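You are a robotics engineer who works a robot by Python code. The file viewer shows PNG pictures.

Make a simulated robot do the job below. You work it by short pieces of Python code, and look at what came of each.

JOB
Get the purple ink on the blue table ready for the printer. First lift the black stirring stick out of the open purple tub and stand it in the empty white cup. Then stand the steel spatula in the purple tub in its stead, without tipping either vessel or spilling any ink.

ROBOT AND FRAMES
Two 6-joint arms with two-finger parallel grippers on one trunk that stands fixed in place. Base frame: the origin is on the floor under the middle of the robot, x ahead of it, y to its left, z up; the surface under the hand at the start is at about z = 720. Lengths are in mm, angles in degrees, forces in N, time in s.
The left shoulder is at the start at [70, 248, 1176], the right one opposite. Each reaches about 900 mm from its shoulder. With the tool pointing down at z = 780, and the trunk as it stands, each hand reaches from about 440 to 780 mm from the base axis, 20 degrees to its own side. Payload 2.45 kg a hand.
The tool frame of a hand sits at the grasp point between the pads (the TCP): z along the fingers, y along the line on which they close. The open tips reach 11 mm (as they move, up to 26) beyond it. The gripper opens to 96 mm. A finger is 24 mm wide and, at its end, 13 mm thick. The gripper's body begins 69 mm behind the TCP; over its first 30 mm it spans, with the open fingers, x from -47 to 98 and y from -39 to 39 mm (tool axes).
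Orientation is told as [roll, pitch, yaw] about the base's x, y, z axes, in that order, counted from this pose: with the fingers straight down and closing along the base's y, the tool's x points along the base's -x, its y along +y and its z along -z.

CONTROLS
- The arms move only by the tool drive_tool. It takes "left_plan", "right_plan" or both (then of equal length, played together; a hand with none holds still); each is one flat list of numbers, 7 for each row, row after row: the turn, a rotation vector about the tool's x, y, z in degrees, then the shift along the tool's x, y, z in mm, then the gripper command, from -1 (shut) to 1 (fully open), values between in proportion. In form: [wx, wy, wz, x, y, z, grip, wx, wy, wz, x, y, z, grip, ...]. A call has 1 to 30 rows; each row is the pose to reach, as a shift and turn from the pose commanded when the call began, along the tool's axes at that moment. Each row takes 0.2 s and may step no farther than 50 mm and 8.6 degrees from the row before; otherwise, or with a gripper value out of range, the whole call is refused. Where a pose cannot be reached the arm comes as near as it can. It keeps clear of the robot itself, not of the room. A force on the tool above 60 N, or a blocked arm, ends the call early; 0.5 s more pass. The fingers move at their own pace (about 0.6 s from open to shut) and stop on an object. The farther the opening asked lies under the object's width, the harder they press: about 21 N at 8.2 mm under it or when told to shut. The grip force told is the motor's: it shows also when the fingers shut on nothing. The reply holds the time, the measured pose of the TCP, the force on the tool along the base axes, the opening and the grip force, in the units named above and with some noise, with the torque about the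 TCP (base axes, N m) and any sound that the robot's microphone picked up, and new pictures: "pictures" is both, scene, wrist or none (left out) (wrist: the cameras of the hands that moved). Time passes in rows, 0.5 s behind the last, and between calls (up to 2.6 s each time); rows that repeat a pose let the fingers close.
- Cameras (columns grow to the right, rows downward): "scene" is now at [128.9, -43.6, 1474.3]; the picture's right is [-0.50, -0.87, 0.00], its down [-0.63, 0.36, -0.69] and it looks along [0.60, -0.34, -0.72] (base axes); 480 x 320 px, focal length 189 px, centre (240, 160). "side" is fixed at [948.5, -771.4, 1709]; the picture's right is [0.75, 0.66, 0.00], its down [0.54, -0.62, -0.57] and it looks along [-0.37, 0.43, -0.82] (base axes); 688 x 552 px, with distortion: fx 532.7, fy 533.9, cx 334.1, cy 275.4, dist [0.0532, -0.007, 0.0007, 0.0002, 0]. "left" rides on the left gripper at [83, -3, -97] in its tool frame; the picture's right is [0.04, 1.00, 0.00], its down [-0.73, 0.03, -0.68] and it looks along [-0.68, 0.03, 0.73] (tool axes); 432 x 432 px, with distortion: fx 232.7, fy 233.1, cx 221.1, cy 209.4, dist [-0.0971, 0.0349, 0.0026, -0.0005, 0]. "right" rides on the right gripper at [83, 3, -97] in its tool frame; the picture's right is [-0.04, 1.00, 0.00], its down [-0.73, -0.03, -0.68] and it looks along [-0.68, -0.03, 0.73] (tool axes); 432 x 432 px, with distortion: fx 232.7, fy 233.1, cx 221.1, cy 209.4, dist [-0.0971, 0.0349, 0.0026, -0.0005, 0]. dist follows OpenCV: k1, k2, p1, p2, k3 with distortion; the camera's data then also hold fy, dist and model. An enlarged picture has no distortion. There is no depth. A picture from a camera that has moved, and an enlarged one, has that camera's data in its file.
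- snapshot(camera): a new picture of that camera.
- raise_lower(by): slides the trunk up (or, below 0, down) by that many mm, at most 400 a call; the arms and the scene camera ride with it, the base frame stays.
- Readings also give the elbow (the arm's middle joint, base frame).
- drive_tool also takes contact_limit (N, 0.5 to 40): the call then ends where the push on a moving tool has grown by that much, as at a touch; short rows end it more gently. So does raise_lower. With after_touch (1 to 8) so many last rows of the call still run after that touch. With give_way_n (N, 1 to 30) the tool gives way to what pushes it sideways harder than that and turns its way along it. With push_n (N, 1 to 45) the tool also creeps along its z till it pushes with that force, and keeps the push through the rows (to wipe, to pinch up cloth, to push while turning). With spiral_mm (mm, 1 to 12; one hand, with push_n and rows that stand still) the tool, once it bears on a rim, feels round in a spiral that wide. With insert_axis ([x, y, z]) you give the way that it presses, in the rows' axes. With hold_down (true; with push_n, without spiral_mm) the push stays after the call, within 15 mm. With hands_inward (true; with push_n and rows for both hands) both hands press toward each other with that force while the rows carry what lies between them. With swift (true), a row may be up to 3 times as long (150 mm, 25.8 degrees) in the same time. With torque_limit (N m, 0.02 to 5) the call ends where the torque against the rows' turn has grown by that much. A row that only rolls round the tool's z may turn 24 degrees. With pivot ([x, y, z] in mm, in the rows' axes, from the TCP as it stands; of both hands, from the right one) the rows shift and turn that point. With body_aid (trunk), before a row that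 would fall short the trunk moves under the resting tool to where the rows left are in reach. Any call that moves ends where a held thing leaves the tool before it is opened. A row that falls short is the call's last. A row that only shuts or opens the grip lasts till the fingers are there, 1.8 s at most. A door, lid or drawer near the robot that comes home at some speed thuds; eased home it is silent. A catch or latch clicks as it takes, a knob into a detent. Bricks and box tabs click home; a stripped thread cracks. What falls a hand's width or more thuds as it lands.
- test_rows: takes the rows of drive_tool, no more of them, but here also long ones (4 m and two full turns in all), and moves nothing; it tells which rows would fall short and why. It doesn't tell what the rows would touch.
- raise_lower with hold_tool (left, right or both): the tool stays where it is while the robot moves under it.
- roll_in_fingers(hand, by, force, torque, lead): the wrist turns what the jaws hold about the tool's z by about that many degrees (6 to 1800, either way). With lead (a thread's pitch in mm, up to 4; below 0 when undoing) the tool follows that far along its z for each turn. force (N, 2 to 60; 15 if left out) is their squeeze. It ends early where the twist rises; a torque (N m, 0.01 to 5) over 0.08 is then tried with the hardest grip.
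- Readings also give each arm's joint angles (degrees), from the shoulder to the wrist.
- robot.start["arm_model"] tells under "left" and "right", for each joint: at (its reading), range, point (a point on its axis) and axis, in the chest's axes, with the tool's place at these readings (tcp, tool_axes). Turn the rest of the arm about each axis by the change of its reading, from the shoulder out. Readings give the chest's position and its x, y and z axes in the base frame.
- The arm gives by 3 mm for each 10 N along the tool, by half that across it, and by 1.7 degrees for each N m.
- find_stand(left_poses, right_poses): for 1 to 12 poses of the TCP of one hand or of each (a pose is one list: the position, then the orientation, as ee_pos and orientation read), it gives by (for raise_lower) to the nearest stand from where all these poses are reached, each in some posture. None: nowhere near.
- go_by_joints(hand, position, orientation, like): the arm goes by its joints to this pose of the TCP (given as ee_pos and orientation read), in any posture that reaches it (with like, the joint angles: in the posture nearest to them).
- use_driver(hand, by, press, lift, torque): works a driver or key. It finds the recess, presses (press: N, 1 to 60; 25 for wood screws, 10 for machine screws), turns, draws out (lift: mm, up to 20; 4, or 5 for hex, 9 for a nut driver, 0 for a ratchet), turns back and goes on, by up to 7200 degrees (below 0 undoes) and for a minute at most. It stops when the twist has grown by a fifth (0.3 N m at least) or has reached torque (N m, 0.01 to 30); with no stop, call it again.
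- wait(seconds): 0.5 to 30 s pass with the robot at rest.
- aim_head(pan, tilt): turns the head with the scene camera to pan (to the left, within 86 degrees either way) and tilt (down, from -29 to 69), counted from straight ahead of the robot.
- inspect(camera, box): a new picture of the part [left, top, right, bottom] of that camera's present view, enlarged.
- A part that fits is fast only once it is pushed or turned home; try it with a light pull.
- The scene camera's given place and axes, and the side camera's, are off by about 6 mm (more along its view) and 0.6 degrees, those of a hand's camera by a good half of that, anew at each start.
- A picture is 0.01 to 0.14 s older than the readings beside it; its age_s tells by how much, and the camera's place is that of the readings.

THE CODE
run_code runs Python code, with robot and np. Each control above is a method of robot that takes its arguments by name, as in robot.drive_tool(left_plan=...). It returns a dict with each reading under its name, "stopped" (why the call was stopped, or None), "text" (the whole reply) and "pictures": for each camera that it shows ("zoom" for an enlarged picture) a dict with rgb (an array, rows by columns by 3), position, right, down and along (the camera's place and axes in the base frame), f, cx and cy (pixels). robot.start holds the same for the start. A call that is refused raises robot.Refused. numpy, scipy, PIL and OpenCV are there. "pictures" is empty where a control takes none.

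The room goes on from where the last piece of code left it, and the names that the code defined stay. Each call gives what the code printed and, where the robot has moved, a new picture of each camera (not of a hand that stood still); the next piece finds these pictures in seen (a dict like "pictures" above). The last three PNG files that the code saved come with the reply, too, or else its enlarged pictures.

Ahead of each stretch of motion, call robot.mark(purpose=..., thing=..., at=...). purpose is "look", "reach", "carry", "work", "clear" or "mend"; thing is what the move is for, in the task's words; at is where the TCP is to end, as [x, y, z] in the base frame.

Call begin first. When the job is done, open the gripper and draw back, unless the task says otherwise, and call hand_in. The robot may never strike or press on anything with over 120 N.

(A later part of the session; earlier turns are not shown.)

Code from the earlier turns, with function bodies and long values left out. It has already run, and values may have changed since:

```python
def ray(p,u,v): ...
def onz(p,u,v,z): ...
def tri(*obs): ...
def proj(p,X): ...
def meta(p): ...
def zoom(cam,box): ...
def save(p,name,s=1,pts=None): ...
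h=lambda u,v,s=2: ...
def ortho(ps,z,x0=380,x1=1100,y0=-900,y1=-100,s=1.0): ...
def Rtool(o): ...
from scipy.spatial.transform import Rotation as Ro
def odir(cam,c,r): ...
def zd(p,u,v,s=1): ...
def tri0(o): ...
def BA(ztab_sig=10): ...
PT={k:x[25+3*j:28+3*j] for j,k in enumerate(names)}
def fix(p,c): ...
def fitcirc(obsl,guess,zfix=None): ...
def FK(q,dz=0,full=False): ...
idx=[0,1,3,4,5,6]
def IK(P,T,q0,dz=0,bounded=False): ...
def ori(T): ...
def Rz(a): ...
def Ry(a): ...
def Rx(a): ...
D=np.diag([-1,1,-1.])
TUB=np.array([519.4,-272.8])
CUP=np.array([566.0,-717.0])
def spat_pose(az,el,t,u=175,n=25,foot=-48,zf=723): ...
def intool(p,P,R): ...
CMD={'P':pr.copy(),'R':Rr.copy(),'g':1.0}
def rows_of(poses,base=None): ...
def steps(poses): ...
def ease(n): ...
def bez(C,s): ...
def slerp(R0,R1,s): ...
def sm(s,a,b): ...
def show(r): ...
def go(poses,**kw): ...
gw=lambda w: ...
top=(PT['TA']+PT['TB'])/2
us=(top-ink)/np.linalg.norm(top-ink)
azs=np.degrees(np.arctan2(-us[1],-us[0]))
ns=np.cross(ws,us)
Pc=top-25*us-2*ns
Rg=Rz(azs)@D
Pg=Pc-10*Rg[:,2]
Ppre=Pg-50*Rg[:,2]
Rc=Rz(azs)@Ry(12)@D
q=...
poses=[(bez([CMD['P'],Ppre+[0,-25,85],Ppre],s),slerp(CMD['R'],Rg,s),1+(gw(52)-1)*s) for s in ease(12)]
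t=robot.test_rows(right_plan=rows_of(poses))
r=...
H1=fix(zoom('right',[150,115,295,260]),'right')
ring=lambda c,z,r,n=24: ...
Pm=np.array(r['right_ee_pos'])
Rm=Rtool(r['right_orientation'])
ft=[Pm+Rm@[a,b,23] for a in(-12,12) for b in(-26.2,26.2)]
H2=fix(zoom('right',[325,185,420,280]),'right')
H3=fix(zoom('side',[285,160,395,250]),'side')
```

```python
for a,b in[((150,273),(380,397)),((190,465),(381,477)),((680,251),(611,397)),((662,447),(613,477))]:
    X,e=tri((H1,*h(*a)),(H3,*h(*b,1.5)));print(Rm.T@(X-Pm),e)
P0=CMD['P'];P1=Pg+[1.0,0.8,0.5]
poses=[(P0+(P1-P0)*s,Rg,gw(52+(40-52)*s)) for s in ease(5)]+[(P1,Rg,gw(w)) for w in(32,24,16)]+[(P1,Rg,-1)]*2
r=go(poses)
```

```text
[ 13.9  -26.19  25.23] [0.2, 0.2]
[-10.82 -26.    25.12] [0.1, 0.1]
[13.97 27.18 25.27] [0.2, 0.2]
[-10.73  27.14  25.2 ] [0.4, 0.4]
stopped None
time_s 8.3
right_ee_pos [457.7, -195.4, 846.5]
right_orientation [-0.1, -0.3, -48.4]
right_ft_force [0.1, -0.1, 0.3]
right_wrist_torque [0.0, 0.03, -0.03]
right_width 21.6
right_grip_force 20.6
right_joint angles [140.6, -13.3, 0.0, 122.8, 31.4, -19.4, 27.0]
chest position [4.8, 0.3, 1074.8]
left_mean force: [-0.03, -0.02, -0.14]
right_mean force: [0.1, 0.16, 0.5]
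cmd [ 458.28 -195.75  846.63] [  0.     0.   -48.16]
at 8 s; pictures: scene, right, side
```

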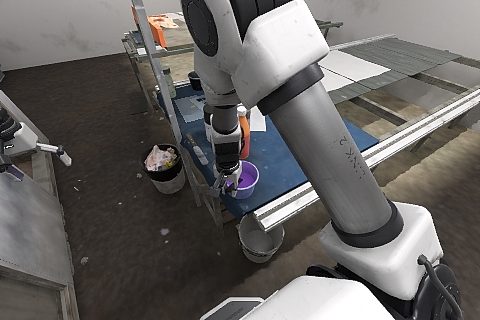

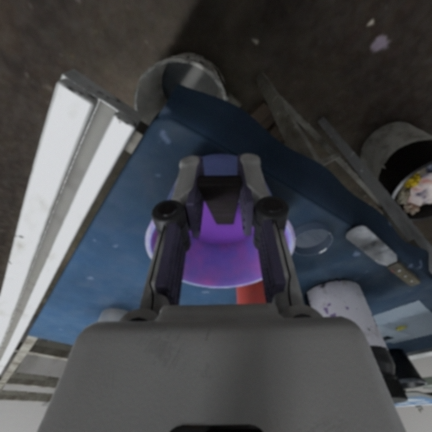

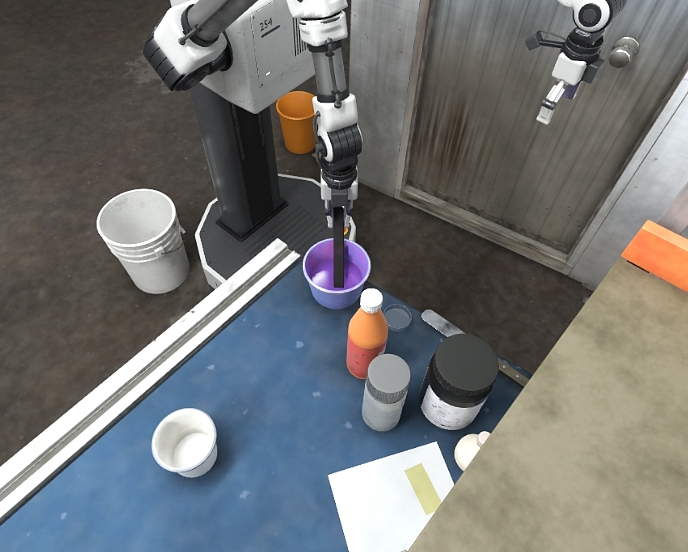

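```python
Pm=np.array(r['right_ee_pos']);Rm=Rtool(r['right_orientation'])
a_s=Rz(azs)@[1,0,0]
foot0=top-211*us-2*ns
footT=CMD['R'].T@(foot0-CMD['P']);usT=CMD['R'].T@us;nsT=CMD['R'].T@ns
Rc=Rz(azs)@Ry(13)@D
foot1=np.r_[TUB,825]+15*a_s
poses=[]
for s in ease(11):
    f=bez([foot0,foot0+[0,0,55]-8*a_s,foot1],s);R=slerp(CMD['R'],Rc,s)
    poses.append((f-R@footT,R,-1))
    rim=np.r_[TUB,805.5]-65*a_s
    print(round(s,2),f,'rim gap',round(float((f-rim)@(R@nsT)),1))
print(steps(poses))
robot.mark(purpose='carry',thing='black stirring stick',at=[float(v) for v in poses[-1][0]])
r=go(poses)
```

```text
0.02 [ 556.29 -307.12  726.69] rim gap 6.8
0.08 [ 555.56 -306.35  733.14] rim gap 13.1
0.17 [ 554.18 -304.97  743.17] rim gap 22.5
0.29 [ 551.99 -302.9   755.81] rim gap 33.5
0.43 [ 548.91 -300.15  769.9 ] rim gap 44.7
0.57 [ 545.05 -296.82  784.2 ] rim gap 54.6
0.71 [ 540.73 -293.19  797.57] rim gap 62.5
0.83 [ 536.43 -289.65  809.  ] rim gap 68.1
0.92 [ 532.76 -286.67  817.71] rim gap 71.5
0.98 [ 530.28 -284.68  823.15] rim gap 73.2
1.0 [ 529.41 -283.97  825.  ] rim gap 73.8
[18.7  1.9]
stopped None
time_s 10.8
right_ee_pos [450.4, -194.9, 977.0]
right_orientation [-0.1, 12.7, -48.4]
right_ft_force [-0.2, 0.0, -1.2]
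right_wrist_torque [-0.06, -0.05, 0.02]
right_width 21.6
right_grip_force 21.2
right_joint angles [155.0, -4.2, 0.0, 116.0, 18.0, -48.7, 36.8]
chest position [4.7, 0.2, 1074.8]
cmd [ 452.05 -195.67  977.48] [  0.    13.   -48.16]
at 11 s; pictures: scene, right, side
```

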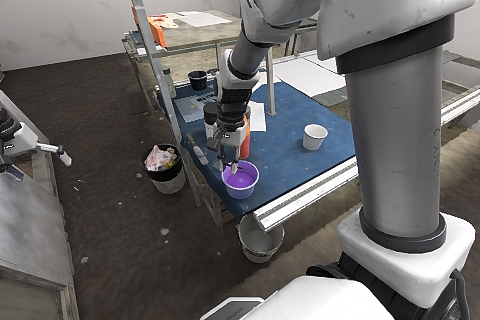

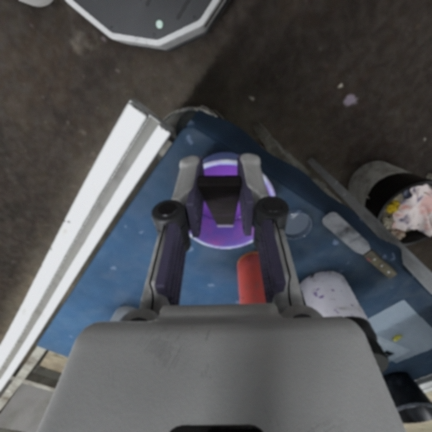

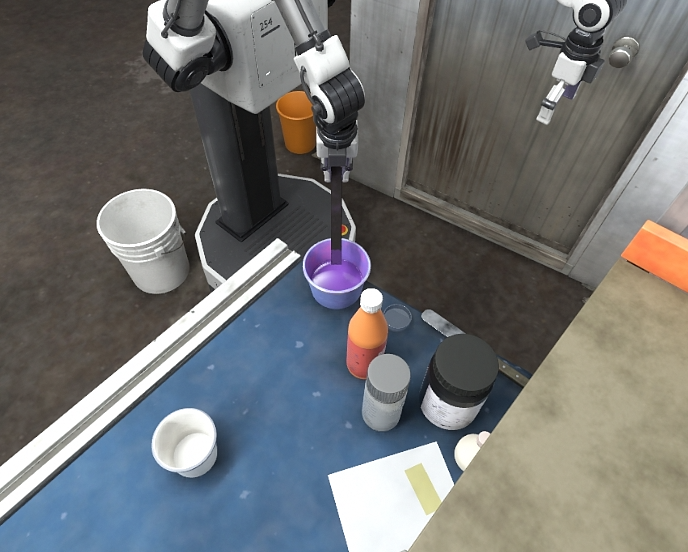

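```python
r2=r
K1=fix(zoom('side',[285,215,390,305]),'side');K2=fix(zoom('right',[185,170,260,245]),'right');K3=fix(zoom('scene',[205,150,275,200]),'scene')
Pm=np.array(r['right_ee_pos']);Rm=Rtool(r['right_orientation'])
fp=[Pm+Rm@(footT+2*nsT+[0,b,0]) for b in(-11,11)]
save(K1,'a.png',1.5,fp);save(K2,'b.png',2,fp);save(K3,'c.png',2,fp)
```

```text
at 11 s; pictures: a.png, b.png, c.png
```

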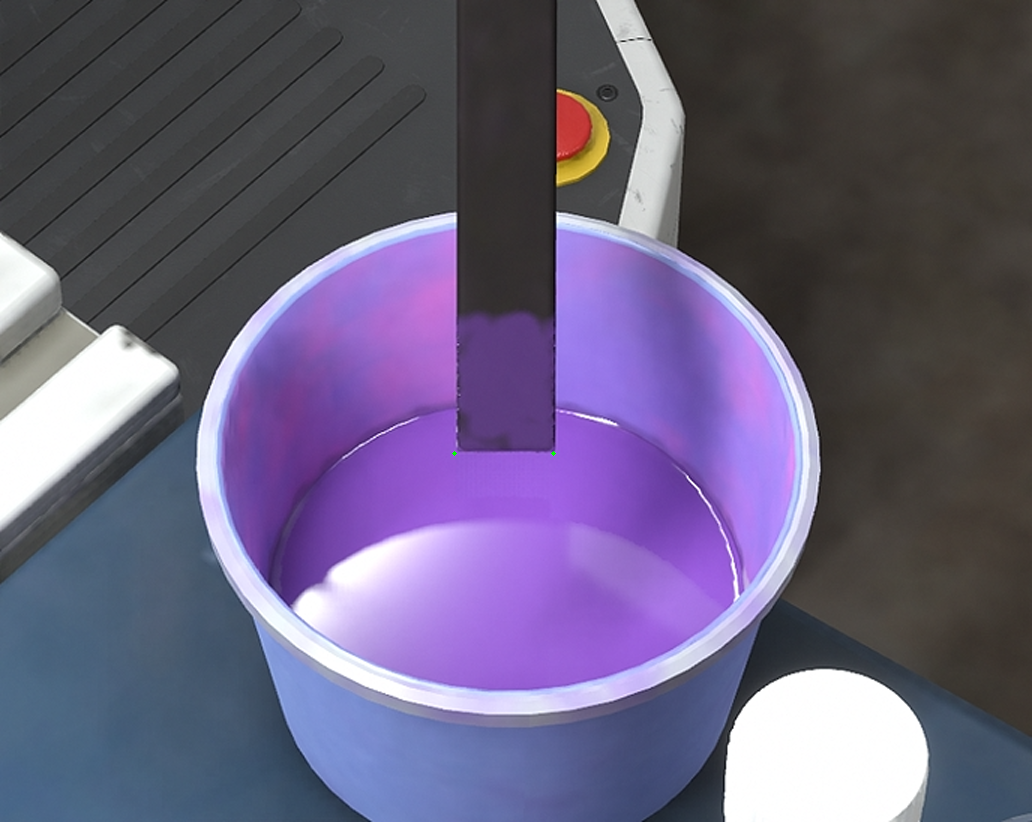

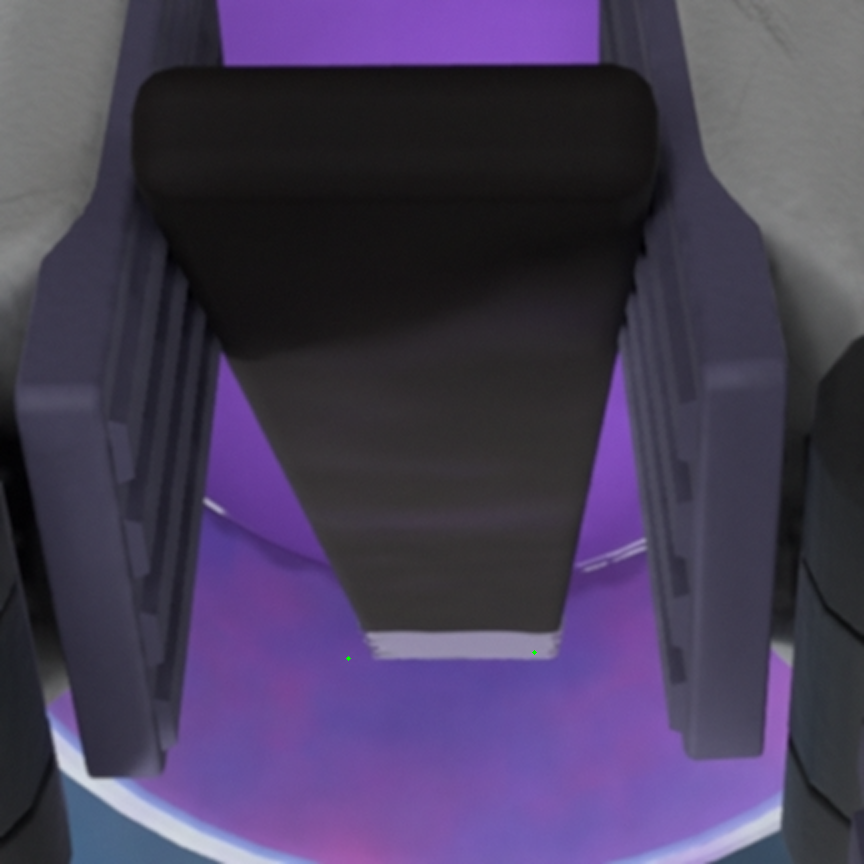

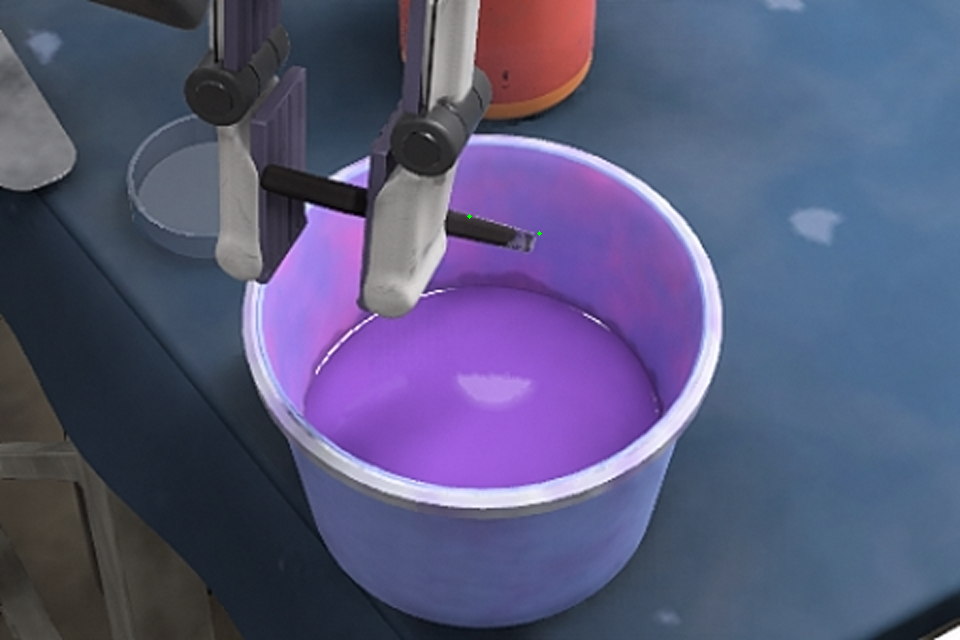

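```python
X,e=tri((K1,*h(505,451,1.5)),(K2,*h(465,657)));fT=Rm.T@(X-Pm);print(fT,footT+2*nsT,e)
bT=fT-5.8*nsT      # lower corner of the foot
Rc2=Rz(azs)@Ry(12.6)@D
b0=CMD['P']+CMD['R']@bT
bA=np.r_[CUP,812]+8*a_s; bB=np.r_[CUP,746]+21*a_s
def resample(pts,n):
    pts=np.array(pts);L=np.r_[0,np.cumsum(np.linalg.norm(np.diff(pts,axis=0),axis=1))]
    return lambda s:np.array([np.interp(s*L[-1],L,pts[:,k]) for k in range(3)])
curve=[bez([b0,b0+[5,-130,25],bA+[-12,45,75],bA],s) for s in np.linspace(0,1,100)]+[bB]
F=resample(curve,0)
def mj(n):
    t=np.arange(1,n+1)/n;return 10*t**3-15*t**4+6*t**5
poses=[]
for s in 0.5*(mj(21)+ease(21)):
    R=slerp(CMD['R'],Rc2,s);b=F(s);poses.append((b-R@bT,R,-1))
    print(b,round(float(np.linalg.norm(b[:2]-CUP)),1),round(float((b-(np.r_[CUP,808]-46.6*a_s))@(R@nsT)),1))
print(steps(poses));t=robot.test_rows(right_plan=rows_of(poses));print(t['text'])
robot.mark(purpose='carry',thing='black stirring stick',at=[float(v) for v in poses[-1][0]+[4,-4,-23]])
if t['text'].startswith('every'): r=go(poses)
```

```text
[-149.6     0.43  119.71] [-149.88   -1.28  120.57] [1.2, 1.2]
[ 528.75 -282.31  823.77] 436.3 -220.9
[ 529.   -288.27  824.9 ] 430.3 -216.6
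[ 529.51 -299.4   826.97] 419.2 -208.7
[ 530.37 -316.19  829.98] 402.4 -196.7
[ 531.68 -338.73  833.81] 379.8 -180.6
[ 533.51 -366.74  838.23] 351.8 -160.8
[ 535.88 -399.69  842.95] 318.7 -137.8
[ 538.78 -436.76  847.55] 281.6 -112.1
[ 542.18 -476.96  851.6 ] 241.2 -84.9
[ 546.   -519.12  854.56] 198.9 -57.0
[ 550.18 -561.97  855.86] 155.8 -29.6
[ 554.61 -604.16  854.81] 113.4 -4.0
[ 559.21 -644.2   850.54] 73.1 18.3
[ 563.89 -680.28  841.8 ] 36.8 35.5
[ 568.48 -709.54  826.76] 7.9 44.7
[ 572.39 -724.13  803.99] 9.6 40.1
[ 575.34 -727.43  781.53] 14.0 28.9
[ 577.54 -729.89  764.77] 17.3 20.5
[ 579.   -731.52  753.65] 19.5 15.0
[ 579.79 -732.4   747.7 ] 20.7 12.0
[ 580.01 -732.64  746.  ] 21.0 11.1
[43.  0.]
every row is in reach
stopped None
time_s 16.3
right_ee_pos [502.4, -647.5, 899.8]
right_orientation [0.0, 12.4, -48.0]
right_ft_force [0.5, -0.5, 0.0]
right_wrist_torque [0.01, 0.0, 0.0]
right_width 21.6
right_grip_force 21.1
right_joint angles [131.8, 50.1, 0.0, 59.3, -29.4, -76.2, 20.7]
chest position [4.2, -2.5, 1076.2]
cmd [ 502.66 -646.9   899.23] [  0.    12.6  -48.16]
at 16 s; pictures: scene, right, side
```

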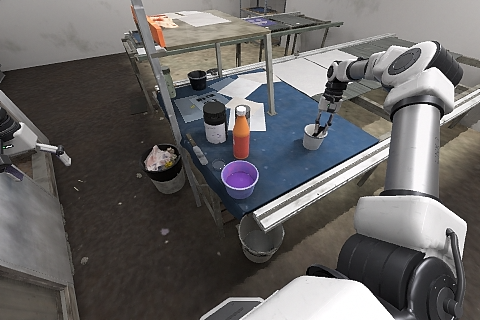

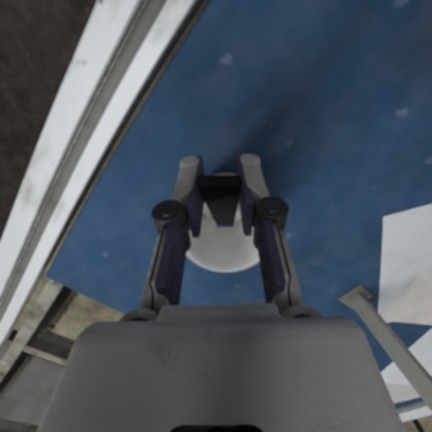

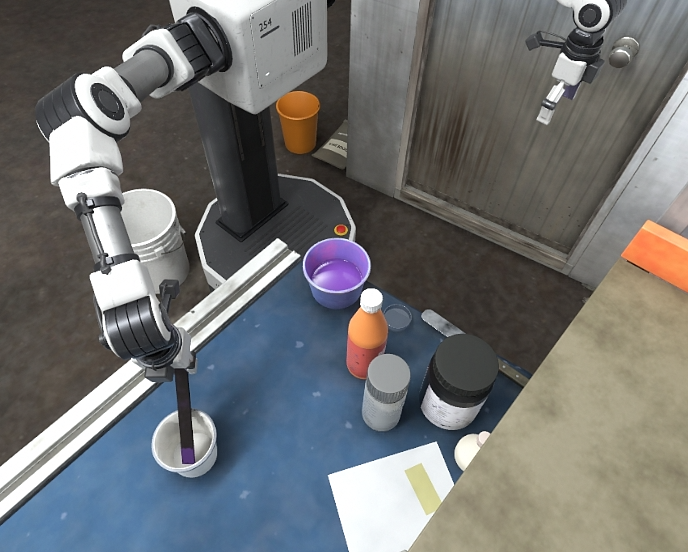

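```python
r3=r
Pm=np.array(r['right_ee_pos']);Rm=Rtool(r['right_orientation'])
fp=[Pm+Rm@(fT+[0,b,0]) for b in(-11,11)]
K1=fix(zoom('side',[130,395,240,485]),'side');K2=fix(zoom('right',[165,165,280,280]),'right');K3=fix(zoom('scene',[280,105,352,153]),'scene')
pts=fp+ring(CUP,808,53.6)
save(K1,'a.png',1.5,pts);save(K2,'b.png',2,pts);save(K3,'c.png',2,pts)
V3=fix(zoom('right',[200,0,432,232]),'right')
```

```text
at 16 s; pictures: a.png, b.png, c.png
```

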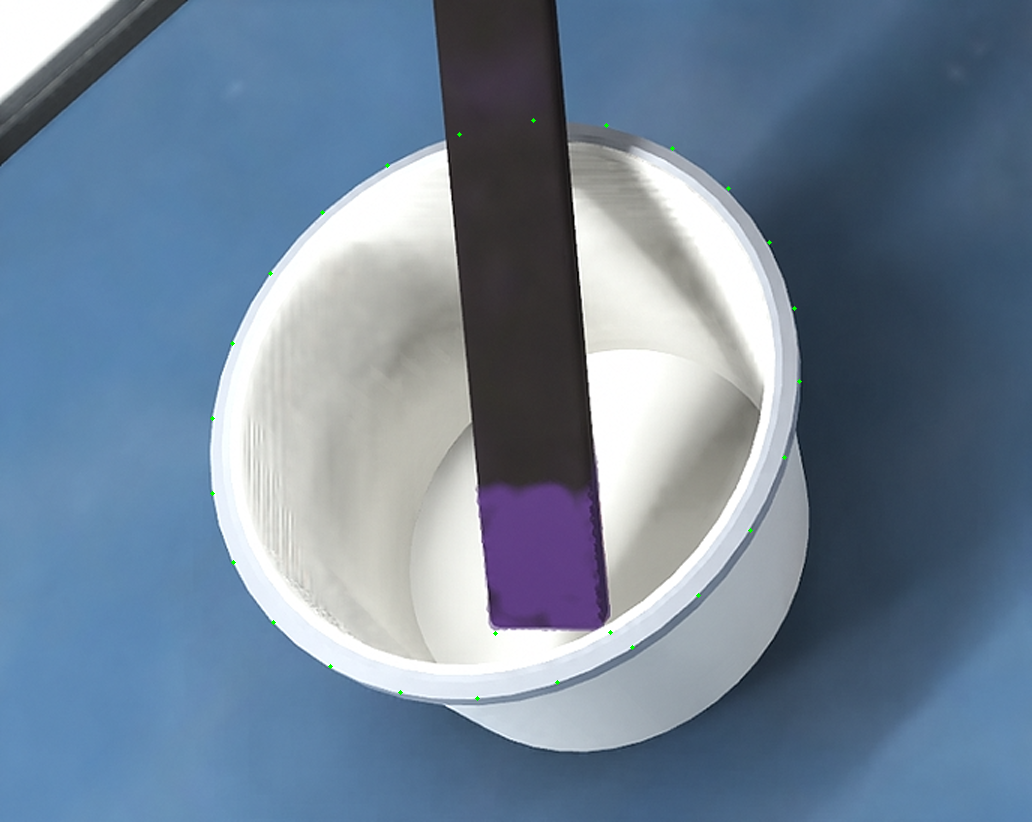

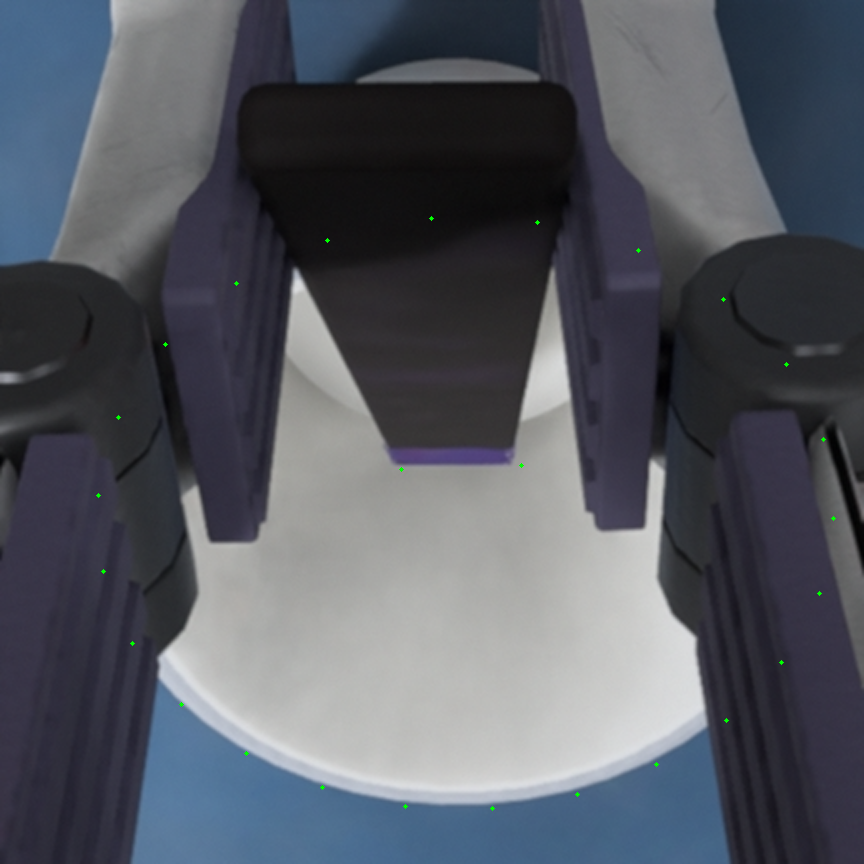

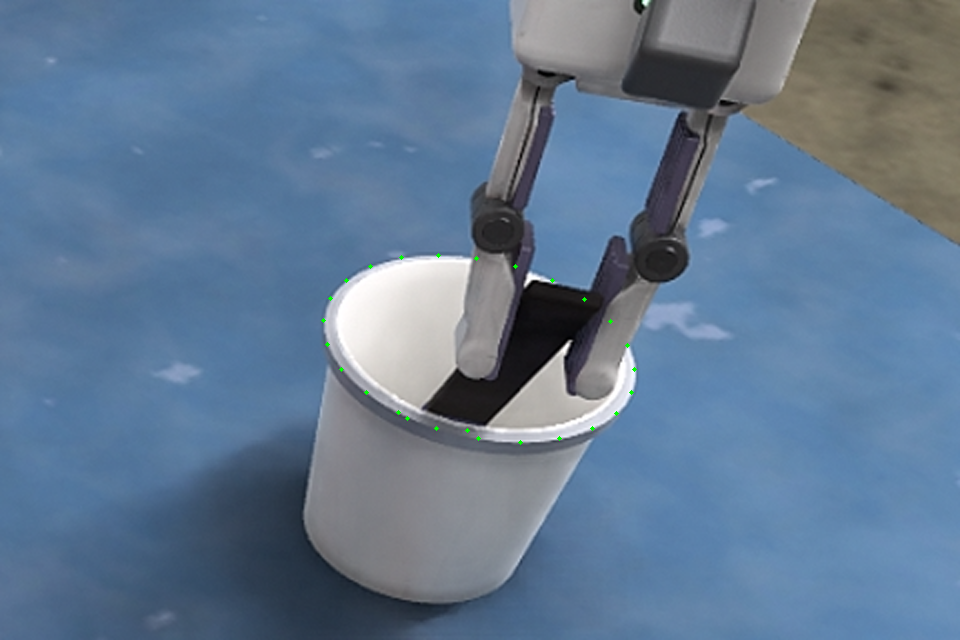

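```python
poses=[(np.r_[CUP,z]+d*a_s-Rc2@bT,Rc2,-1) for d,z in[(22.7,741.5),(24.4,737),(26.1,732.5),(27.7,728.5),(28.7,725.5),(29,723.8),(29,722.4),(29.2,721.2),(29.5,720),(29.8,719)]]
robot.mark(purpose='carry',thing='black stirring stick',at=[float(v) for v in poses[-3][0]])
r=go(poses,contact_limit=2.0)
Pm=np.array(r['right_ee_pos']);Rm=Rtool(r['right_orientation']);b=Pm+Rm@bT;print(b,(b[:2]-CUP)@a_s[:2])
fp=[Pm+Rm@(fT+[0,b,0]) for b in(-11,11)]
K1=fix(zoom('side',[130,395,240,485]),'side');K2=fix(zoom('right',[165,165,280,280]),'right')
pts=fp+ring(CUP,808,53.6)
save(K1,'a.png',1.5,pts);save(K2,'b.png',2,pts)
```

```text
stopped stopped in row 10 (right hand): the force on the tool changed by as much as was asked; the commanded pose now lies on the row's line, as far along as the tool got
time_s 19.0
right_ee_pos [507.2, -654.0, 874.2]
right_orientation [0.1, 12.2, -48.0]
right_ft_force [-0.5, 1.3, 0.5]
right_wrist_torque [-0.07, -0.06, 0.01]
right_width 21.6
right_grip_force 20.7
right_joint angles [126.7, 49.5, 0.0, 56.2, -26.2, -74.5, 18.1]
chest position [4.0, -2.3, 1076.2]
cmd [ 507.2 -654.   874.2] [  0.1  12.2 -48. ]
[ 585.66 -740.18  721.78] 30.38233909771629
at 19 s; pictures: scene, right, side, a.png, b.png
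```

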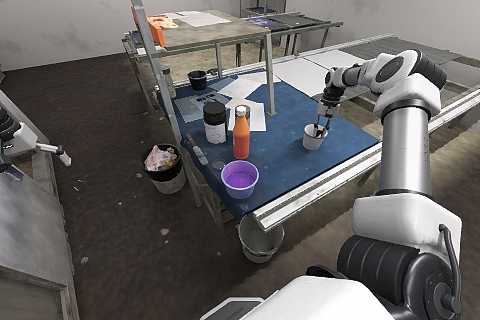

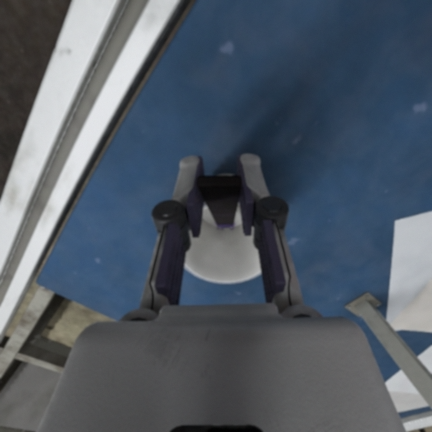

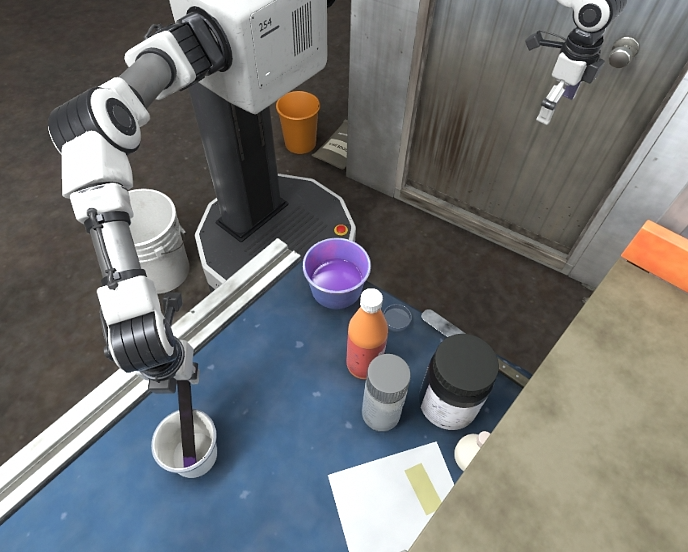

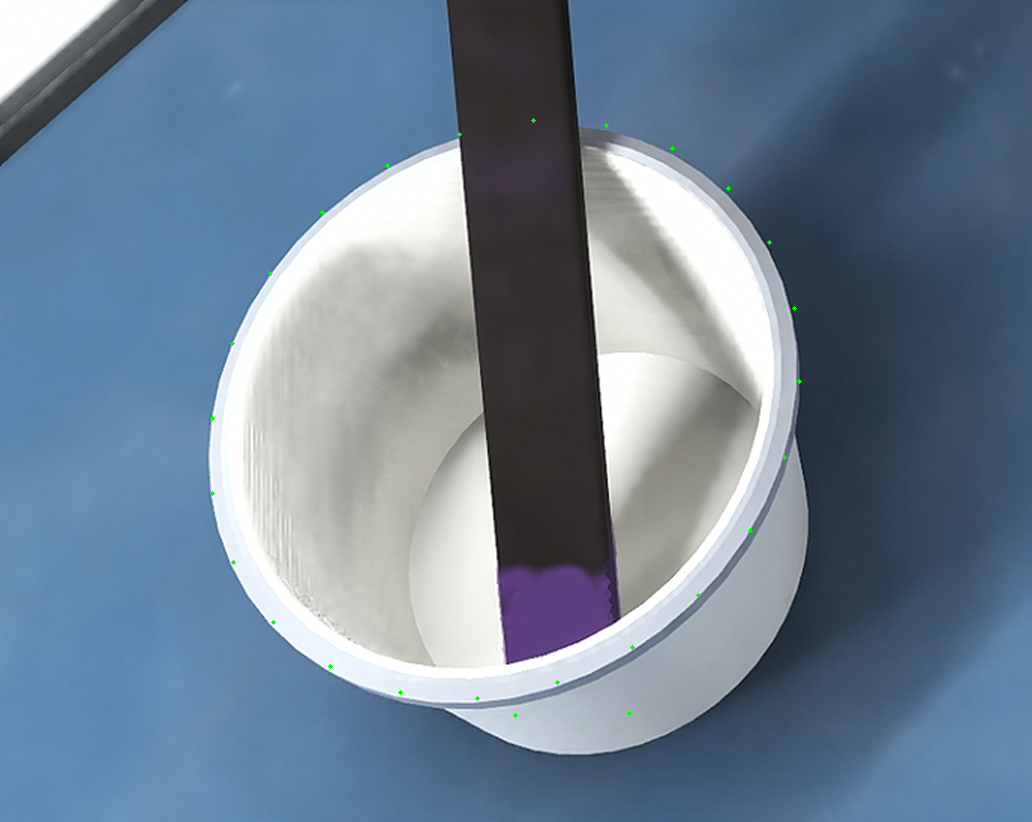

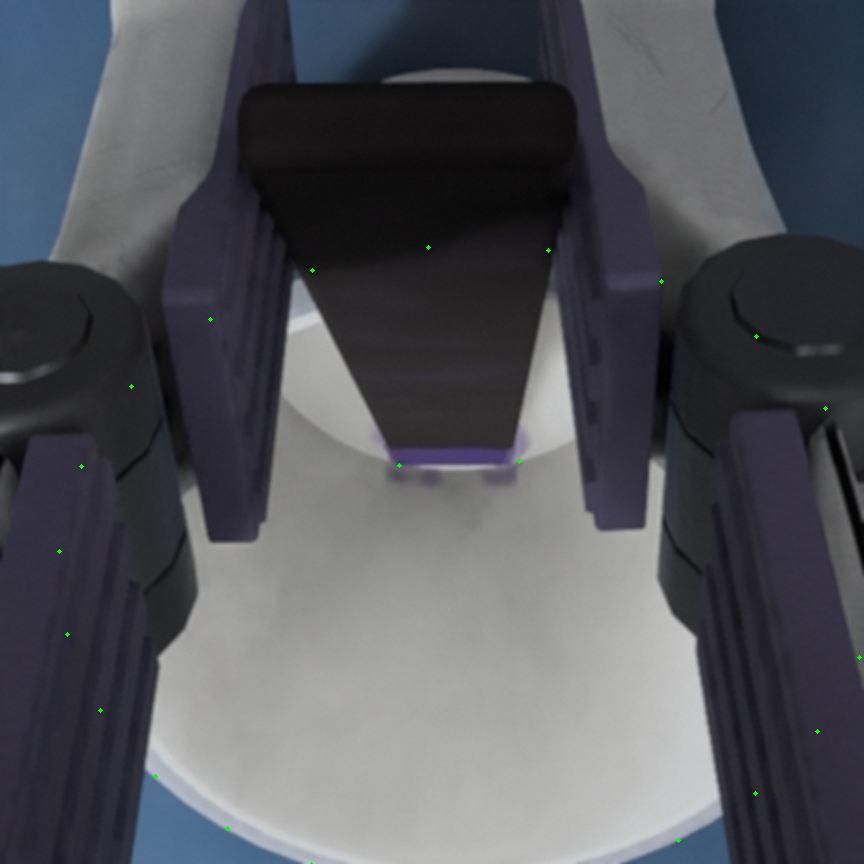

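```python
r4=r
TT=41;DZ=-220
Tsp=Rx(-1.5)@Rz(1.2)@Ry(-TT)@Rz(180)@D
for yw in(-1.5,0,1.5):
    print(yw,IK(np.array([878,-199.4,748]),Rx(-1.5)@Rz(yw)@Ry(-TT)@Rz(180)@D,[100,0,0,40,0,-30,-170],DZ))
OB={'orange':([684.4,-374.4],36,905),'ocap':([684.4,-374.4],20,969),'jar':([856,-330],56,900),'grey':([773.5,-434.6],36,902),'tub':(TUB,72,806),'cup':(CUP,54,809),'post':([975,-170],35,2000)}
def hand_pts(w=50):
    B=lambda xs,ys,zs:[[a,b,c] for a in xs for b in ys for c in zs]
    p=B((-12,12),(-w/2-13,w/2+13),(26,0))+B((-15,15),(-w/2-21,w/2+21),(-25,))+B((-27,0,27),(-39,0,39),(-72,-92,-112))+B((-47,),(-16,0,16),(-80,-97,-114))+B((80,115),(-22,22),(-85,-125))
    for z,rr in((-120,40),(-135,40),(-150,40),(-175,45),(-207,55),(-240,45)):p+=[[rr*np.cos(a),rr*np.sin(a),z] for a in np.arange(12)*np.pi/6]
    return np.array(p,float)
def clear(P,R,q,dz,w=50):
    X=P+hand_pts(w)@R.T;rad=np.zeros(len(X))
    pts=FK(q,dz,True)[2]
    A=np.array([a+(b-a)*s for a,b in((pts[1],pts[3]),(pts[3],pts[5])) for s in np.linspace(0,1,8)])
    X=np.r_[X,A];rad=np.r_[rad,np.full(len(A),60)];o={}
    for k,(c,rr,zt_) in OB.items():
        dr=np.linalg.norm(X[:,:2]-c,axis=1)-rr;dzv=X[:,2]-zt_
        o[k]=float((np.where((dr<0)&(dzv<0),np.maximum(dr,dzv),np.hypot(np.maximum(dr,0),np.maximum(dzv,0)))-rad).min())
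    k=min(o,key=o.get);return k,round(o[k])
def trace(poses,q,dz):
    for P,R,g in poses:
        q,e=IK(P,R,q,dz);print(P.round(),q[idx].round(),round(e,1),clear(P,R,q,dz,max(21,48*(g+1))))
    return q
```

```text
-1.5 (array([ 100.57,   -4.91,    0.  ,   33.16,  -10.18,  -27.  , -166.5 ]), 5.195634735279069e-13)
0 (array([ 100.7 ,   -4.6 ,    0.  ,   33.44,   -7.74,  -26.61, -170.06]), 8.271169093755408e-13)
1.5 (array([ 100.78,   -4.3 ,    0.  ,   33.63,   -5.22,  -26.34, -173.7 ]), 4.0715383106069406e-13)
at 19 s; pictures: none, as the robot has not moved
```

```python
Tsp=Rx(-1)@Rz(-1.2)@Ry(-TT)@Rz(180)@D
Psp=np.array([878,-198.8,748.])
P0,R0=CMD['P'],CMD['R']
rel=[(P0,R0,gw(w)) for w in(22,30,40)]+[(P0+np.array([2,3,62])*s,Rz(10*sm(s,.55,1.0))@R0,gw(48)) for s in ease(5)]
Pa,Ra,_=rel[-1]
Pb=Psp+[-30,0,120+38]
n=30
v=np.minimum(1,np.minimum(np.arange(1,n+1)/3.2,np.arange(n,0,-1)/3.2));S=np.cumsum(v)/v.sum()
yaw0=azs+10
E0=Ra@(Rz(yaw0)@D).T;E1=Tsp@(Rz(180)@D).T
Fp=resample([bez([Pa,Pa+[10,230,25],[560,-190,950],Pb],s) for s in np.linspace(0,1,100)],0)
def Rt(s): return slerp(E0,E1,s**1.3)@Rz(yaw0+(180-yaw0)*s)@D
tr=[(Fp(s),Rt(s),gw(48)) for s in S]
q=trace(rel+tr,r['right_joint angles'],-100)
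print(steps(rel+tr))
print(robot.test_rows(right_plan=rows_of([rel[-1]]+tr[1:]))['text'])
trace([(Pb-[0,0,120],Tsp,0),(Psp,Tsp,0)],q,DZ)
print(robot.find_stand(right_poses=[list(Psp)+list(ori(Tsp))])['text'])
```

```text
[ 507. -654.  874.] [125.  49.  55. -25. -75.  17.] 0.0 ('cup', 47)
[ 507. -654.  874.] [125.  49.  55. -25. -75.  17.] 0.0 ('cup', 48)
[ 507. -654.  874.] [125.  49.  55. -25. -75.  17.] 0.0 ('cup', 49)
[ 507. -654.  880.] [126.  49.  55. -25. -75.  17.] 0.0 ('cup', 55)
[ 508. -653.  896.] [127.  49.  55. -26. -77.  18.] 0.0 ('cup', 68)
[ 509. -652.  915.] [129.  48.  54. -27. -79.  17.] 0.0 ('cup', 85)
[ 509. -651.  930.] [130.  47.  54. -28. -81.  11.] 0.0 ('cup', 98)
[ 509. -651.  936.] [131.  47.  53. -28. -82.  10.] 0.0 ('cup', 103)
[ 510. -644.  937.] [132.  47.  56. -29. -81.   9.] 0.0 ('cup', 104)
[ 510. -629.  938.] [135.  47.  60. -30. -79.   6.] 0.0 ('cup', 106)
[ 512. -607.  941.] [138.  47.  66. -32. -76.   3.] 0.0 ('cup', 110)
[ 513. -584.  942.] [140.  46.  72. -33. -73.  -1.] 0.0 ('cup', 118)
[ 515. -561.  944.] [143.  45.  77. -33. -70.  -5.] 0.0 ('cup', 129)
[ 518. -537.  946.] [145.  44.  81. -33. -66. -10.] 0.0 ('cup', 144)
[ 521. -514.  947.] [146.  42.  85. -33. -63. -15.] 0.0 ('orange', 152)
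[ 524. -491.  948.] [147.  40.  89. -33. -59. -20.] 0.0 ('orange', 142)
[ 529. -468.  949.] [147.  38.  92. -32. -55. -26.] 0.0 ('ocap', 133)
[ 534. -445.  949.] [148.  35.  95. -30. -51. -32.] 0.0 ('orange', 117)
[ 540. -422.  949.] [148.  32.  98. -28. -47. -39.] 0.0 ('orange', 95)
[ 547. -399.  949.] [147.  29. 100. -26. -43. -46.] 0.0 ('orange', 74)
[ 555. -377.  949.] [147.  25. 101. -23. -39. -53.] 0.0 ('orange', 59)
[ 564. -356.  948.] [146.  21. 102. -19. -36. -61.] 0.0 ('orange', 49)
[ 575. -335.  947.] [145.  17. 103. -15. -32. -70.] 0.0 ('orange', 45)
[ 587. -315.  946.] [144.  14. 102. -11. -29. -79.] 0.0 ('orange', 42)
[ 601. -296.  944.] [143.  10. 102.  -7. -27. -88.] 0.0 ('orange', 47)
[ 616. -278.  942.] [142.   7. 100.  -2. -25. -97.] 0.0 ('orange', 60)
[ 633. -262.  939.] [ 140.    4.   98.    1.  -23. -106.] 0.0 ('ocap', 62)
[ 651. -248.  936.] [ 138.    1.   96.    4.  -22. -114.] 0.0 ('ocap', 56)
[ 671. -236.  933.] [ 136.   -1.   93.    6.  -20. -122.] 0.0 ('ocap', 53)
[ 692. -225.  930.] [ 134.   -2.   89.    6.  -19. -129.] 0.0 ('ocap', 61)
[ 713. -217.  927.] [ 132.   -4.   85.    6.  -19. -135.] 0.0 ('ocap', 81)
[ 736. -210.  923.] [ 129.   -5.   81.    4.  -18. -140.] 0.0 ('jar', 90)
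[ 758. -205.  920.] [ 126.   -5.   76.    1.  -18. -145.] 0.0 ('jar', 70)
[ 781. -201.  916.] [ 123.   -5.   71.   -2.  -18. -150.] 0.0 ('jar', 54)
[ 804. -199.  913.] [ 120.   -5.   65.   -5.  -18. -155.] 0.0 ('jar', 42)
[ 826. -199.  909.] [ 116.   -5.   59.   -7.  -18. -160.] 0.0 ('jar', 37)
[ 841. -199.  907.] [ 114.   -5.   55.   -9.  -19. -164.] 0.0 ('jar', 38)
[ 848. -199.  906.] [ 112.   -5.   52.  -10.  -19. -166.] 0.0 ('jar', 38)
[23.5  8.3]
right hand would fall short: row 23, 24, 25, 26, 27, 28, 29, 30 (row 23: joint 6 at its end (1 is at the shoulder); short by 4.0 mm and 27.0 degrees; another posture of the arm reaches the last pose; with body_aid the robot looks for a place from which the rows are in reach)
[ 848. -199.  786.] [ 112.   -5.   52.  -10.  -19. -166.] 0.0 ('jar', 32)
[ 878. -199.  748.] [ 101.   -5.   33.   -9.  -27. -168.] 0.0 ('post', 31)
by: None
at 19 s; pictures: scene, side
```

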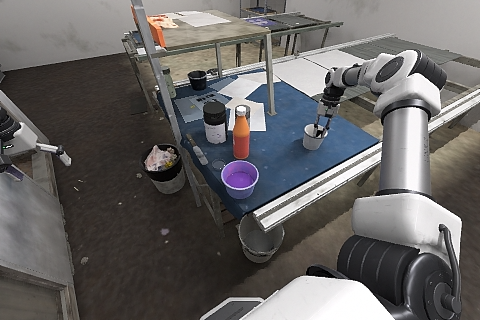

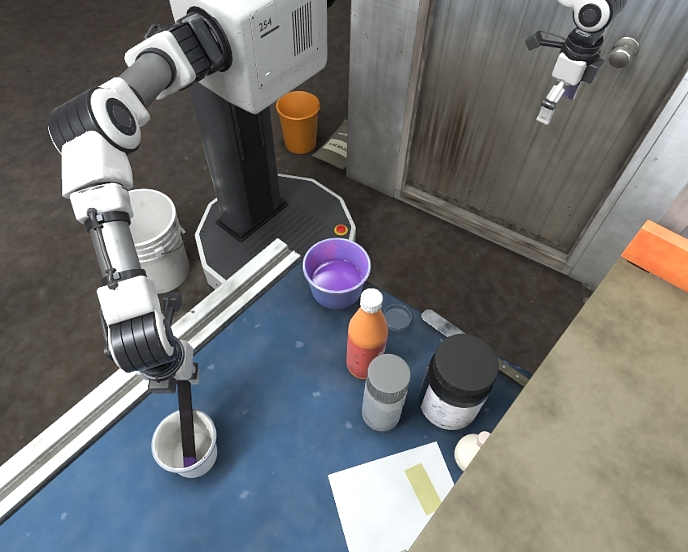

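```python
def rows_of(poses,base=None):
    P0,R0=base or (CMD['P'],CMD['R']);out=[];prev=np.zeros(3)
    for P,R,g in poses:
        w=Ro.from_matrix(R0.T@R).as_rotvec(degrees=True);m=np.linalg.norm(w)
        if m>1e-6:
            w2=w*(m-360)/m
            if np.linalg.norm(w2-prev)<np.linalg.norm(w-prev):w=w2
        prev=w;out+=list(w)+list(R0.T@(P-P0))+[g]
    return [float(v) for v in out]
T1=lambda ps:robot.test_rows(right_plan=rows_of(ps))['text'].split('\n')[0]
print(T1([rel[-1]]+tr[1:]))
base=[rel[-1]]+tr[2::3]
for dzz in(100,120,150,180):
    for xx in (870,878,886):
        print(dzz,xx,T1(base+[(np.array([xx,-198.8,748+dzz]),Tsp,0)]))
for t in (41,43):
  for xx in(865,872,878):
    for yw in(-1.2,-3):
        print(t,xx,yw,robot.find_stand(right_poses=[[xx,-198.8,748]+list(ori(Rx(-1)@Rz(yw)@Ry(-t)@Rz(180)@D))])['text'])
```

```text
every row is in reach
100 870 every row is in reach
100 878 every row is in reach
100 886 every row is in reach
120 870 every row is in reach
120 878 every row is in reach
120 886 every row is in reach
150 870 every row is in reach
150 878 every row is in reach
150 886 every row is in reach
180 870 every row is in reach
180 878 every row is in reach
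180 886 every row is in reach
41 865 -1.2 by: None
41 865 -3 by: None
41 872 -1.2 by: None
41 872 -3 by: None
41 878 -1.2 by: None
41 878 -3 by: None
43 865 -1.2 by: None
43 865 -3 by: None
43 872 -1.2 by: None
43 872 -3 by: None
43 878 -1.2 by: None
43 878 -3 by: None
at 19 s; pictures: scene, side
```

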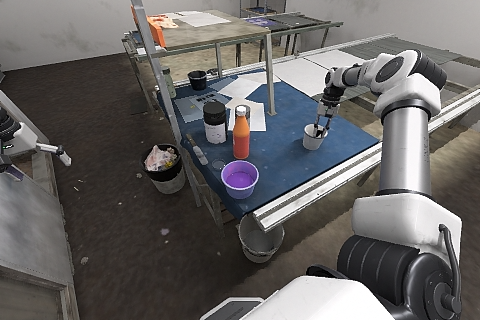

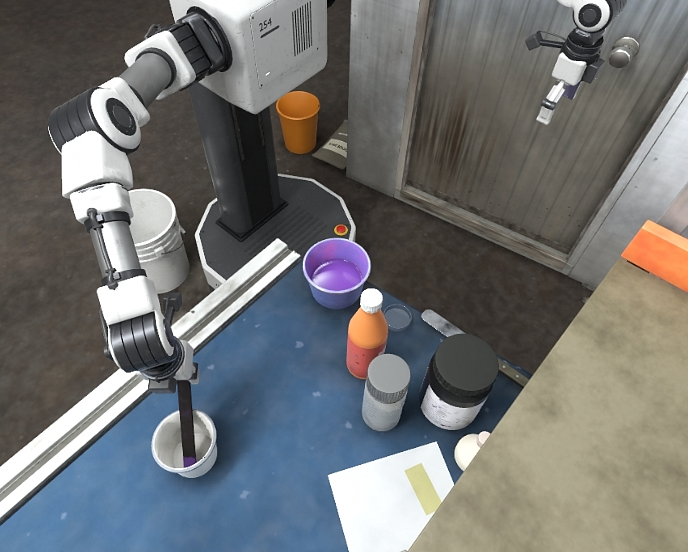

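```python
robot.mark(purpose='clear',thing='black stirring stick',at=[float(v) for v in rel[-1][0]])
r=go(rel)
assert r['stopped'] is None
K1=fix(zoom('side',[110,350,270,490]),'side');save(K1,'a.png',1.3)
tt=T1(tr);print(tt,steps(tr))
if tt.startswith('every'):
    robot.mark(purpose='reach',thing='steel spatula',at=[float(v) for v in Psp])
    r=go(tr)
```

```text
stopped None
time_s 21.5
right_ee_pos [509.9, -651.2, 935.4]
right_orientation [0.3, 12.2, -38.2]
right_ft_force [0.9, -1.1, -0.2]
right_wrist_torque [0.02, 0.0, 0.01]
right_width 47.4
right_grip_force 0.1
right_joint angles [132.4, 47.6, 0.0, 54.8, -29.2, -81.8, 10.6]
chest position [4.3, -2.6, 1076.2]
cmd [ 509.2 -651.   936.2] [  0.1  12.2 -38. ]
every row is in reach [23.5  8.3]
stopped None
time_s 28.0
right_ee_pos [851.1, -198.0, 904.9]
right_orientation [1.3, 40.5, 179.4]
right_ft_force [0.0, 0.2, 0.0]
right_wrist_torque [0.03, 0.01, 0.0]
right_width 47.4
right_grip_force 0.0
right_joint angles [113.3, -5.4, 0.0, 53.3, -9.8, -19.6, -165.1]
chest position [5.5, -0.6, 1076.6]
cmd [ 848.  -198.8  906. ] [  1.33  41.01 179.67]
at 28 s; pictures: scene, right, side, a.png
```

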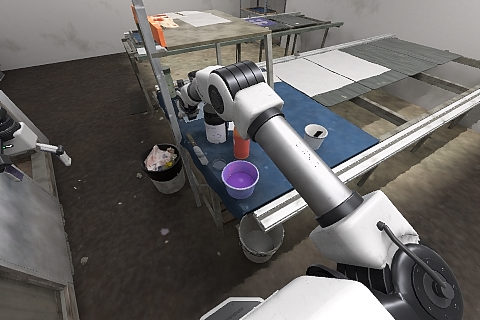

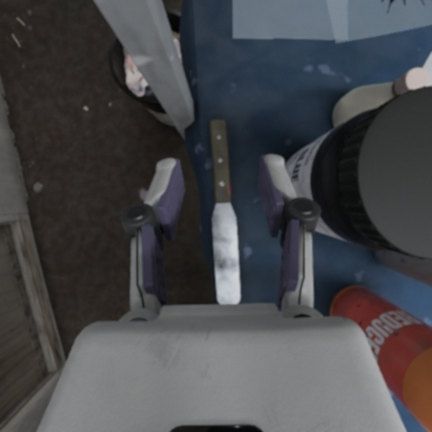

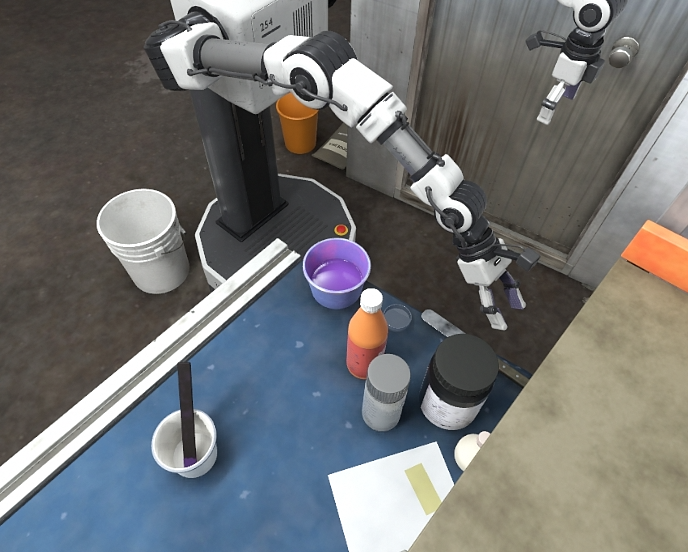

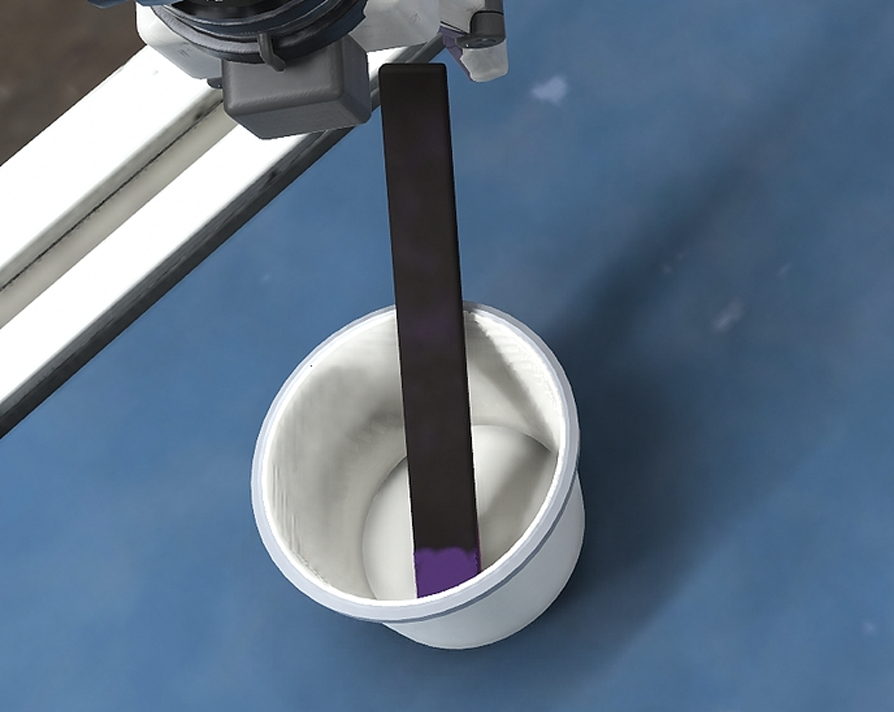

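```python
r5=r
riv=[PT[k] for k in('R1','R2','R3')]
M1=fix(zoom('right',[140,55,340,255]),'right');save(M1,'a.png',2.3,riv)
r=robot.raise_lower(by=-120);show(r);r6=r
CMD['P']=CMD['P']+[0,0,-120]
M2=fix(zoom('right',[130,20,310,200]),'right');save(M2,'b.png',2.3,riv)
M3=fix(zoom('left',[0,120,110,250]),'left');save(M3,'c.png',2.3,riv)
```

```text
stopped None
time_s 30.0
right_ee_pos [850.7, -199.5, 786.7]
right_orientation [1.2, 40.7, 179.3]
right_ft_force [0.7, 0.8, -1.0]
right_wrist_torque [-0.01, 0.04, -0.05]
right_width 47.4
right_grip_force 0.2
right_joint angles [113.2, -5.4, 0.0, 53.0, -9.7, -19.7, -165.2]
chest position [5.8, -0.4, 955.4]
at 30 s; pictures: scene, right, left, side, a.png, b.png, c.png
```

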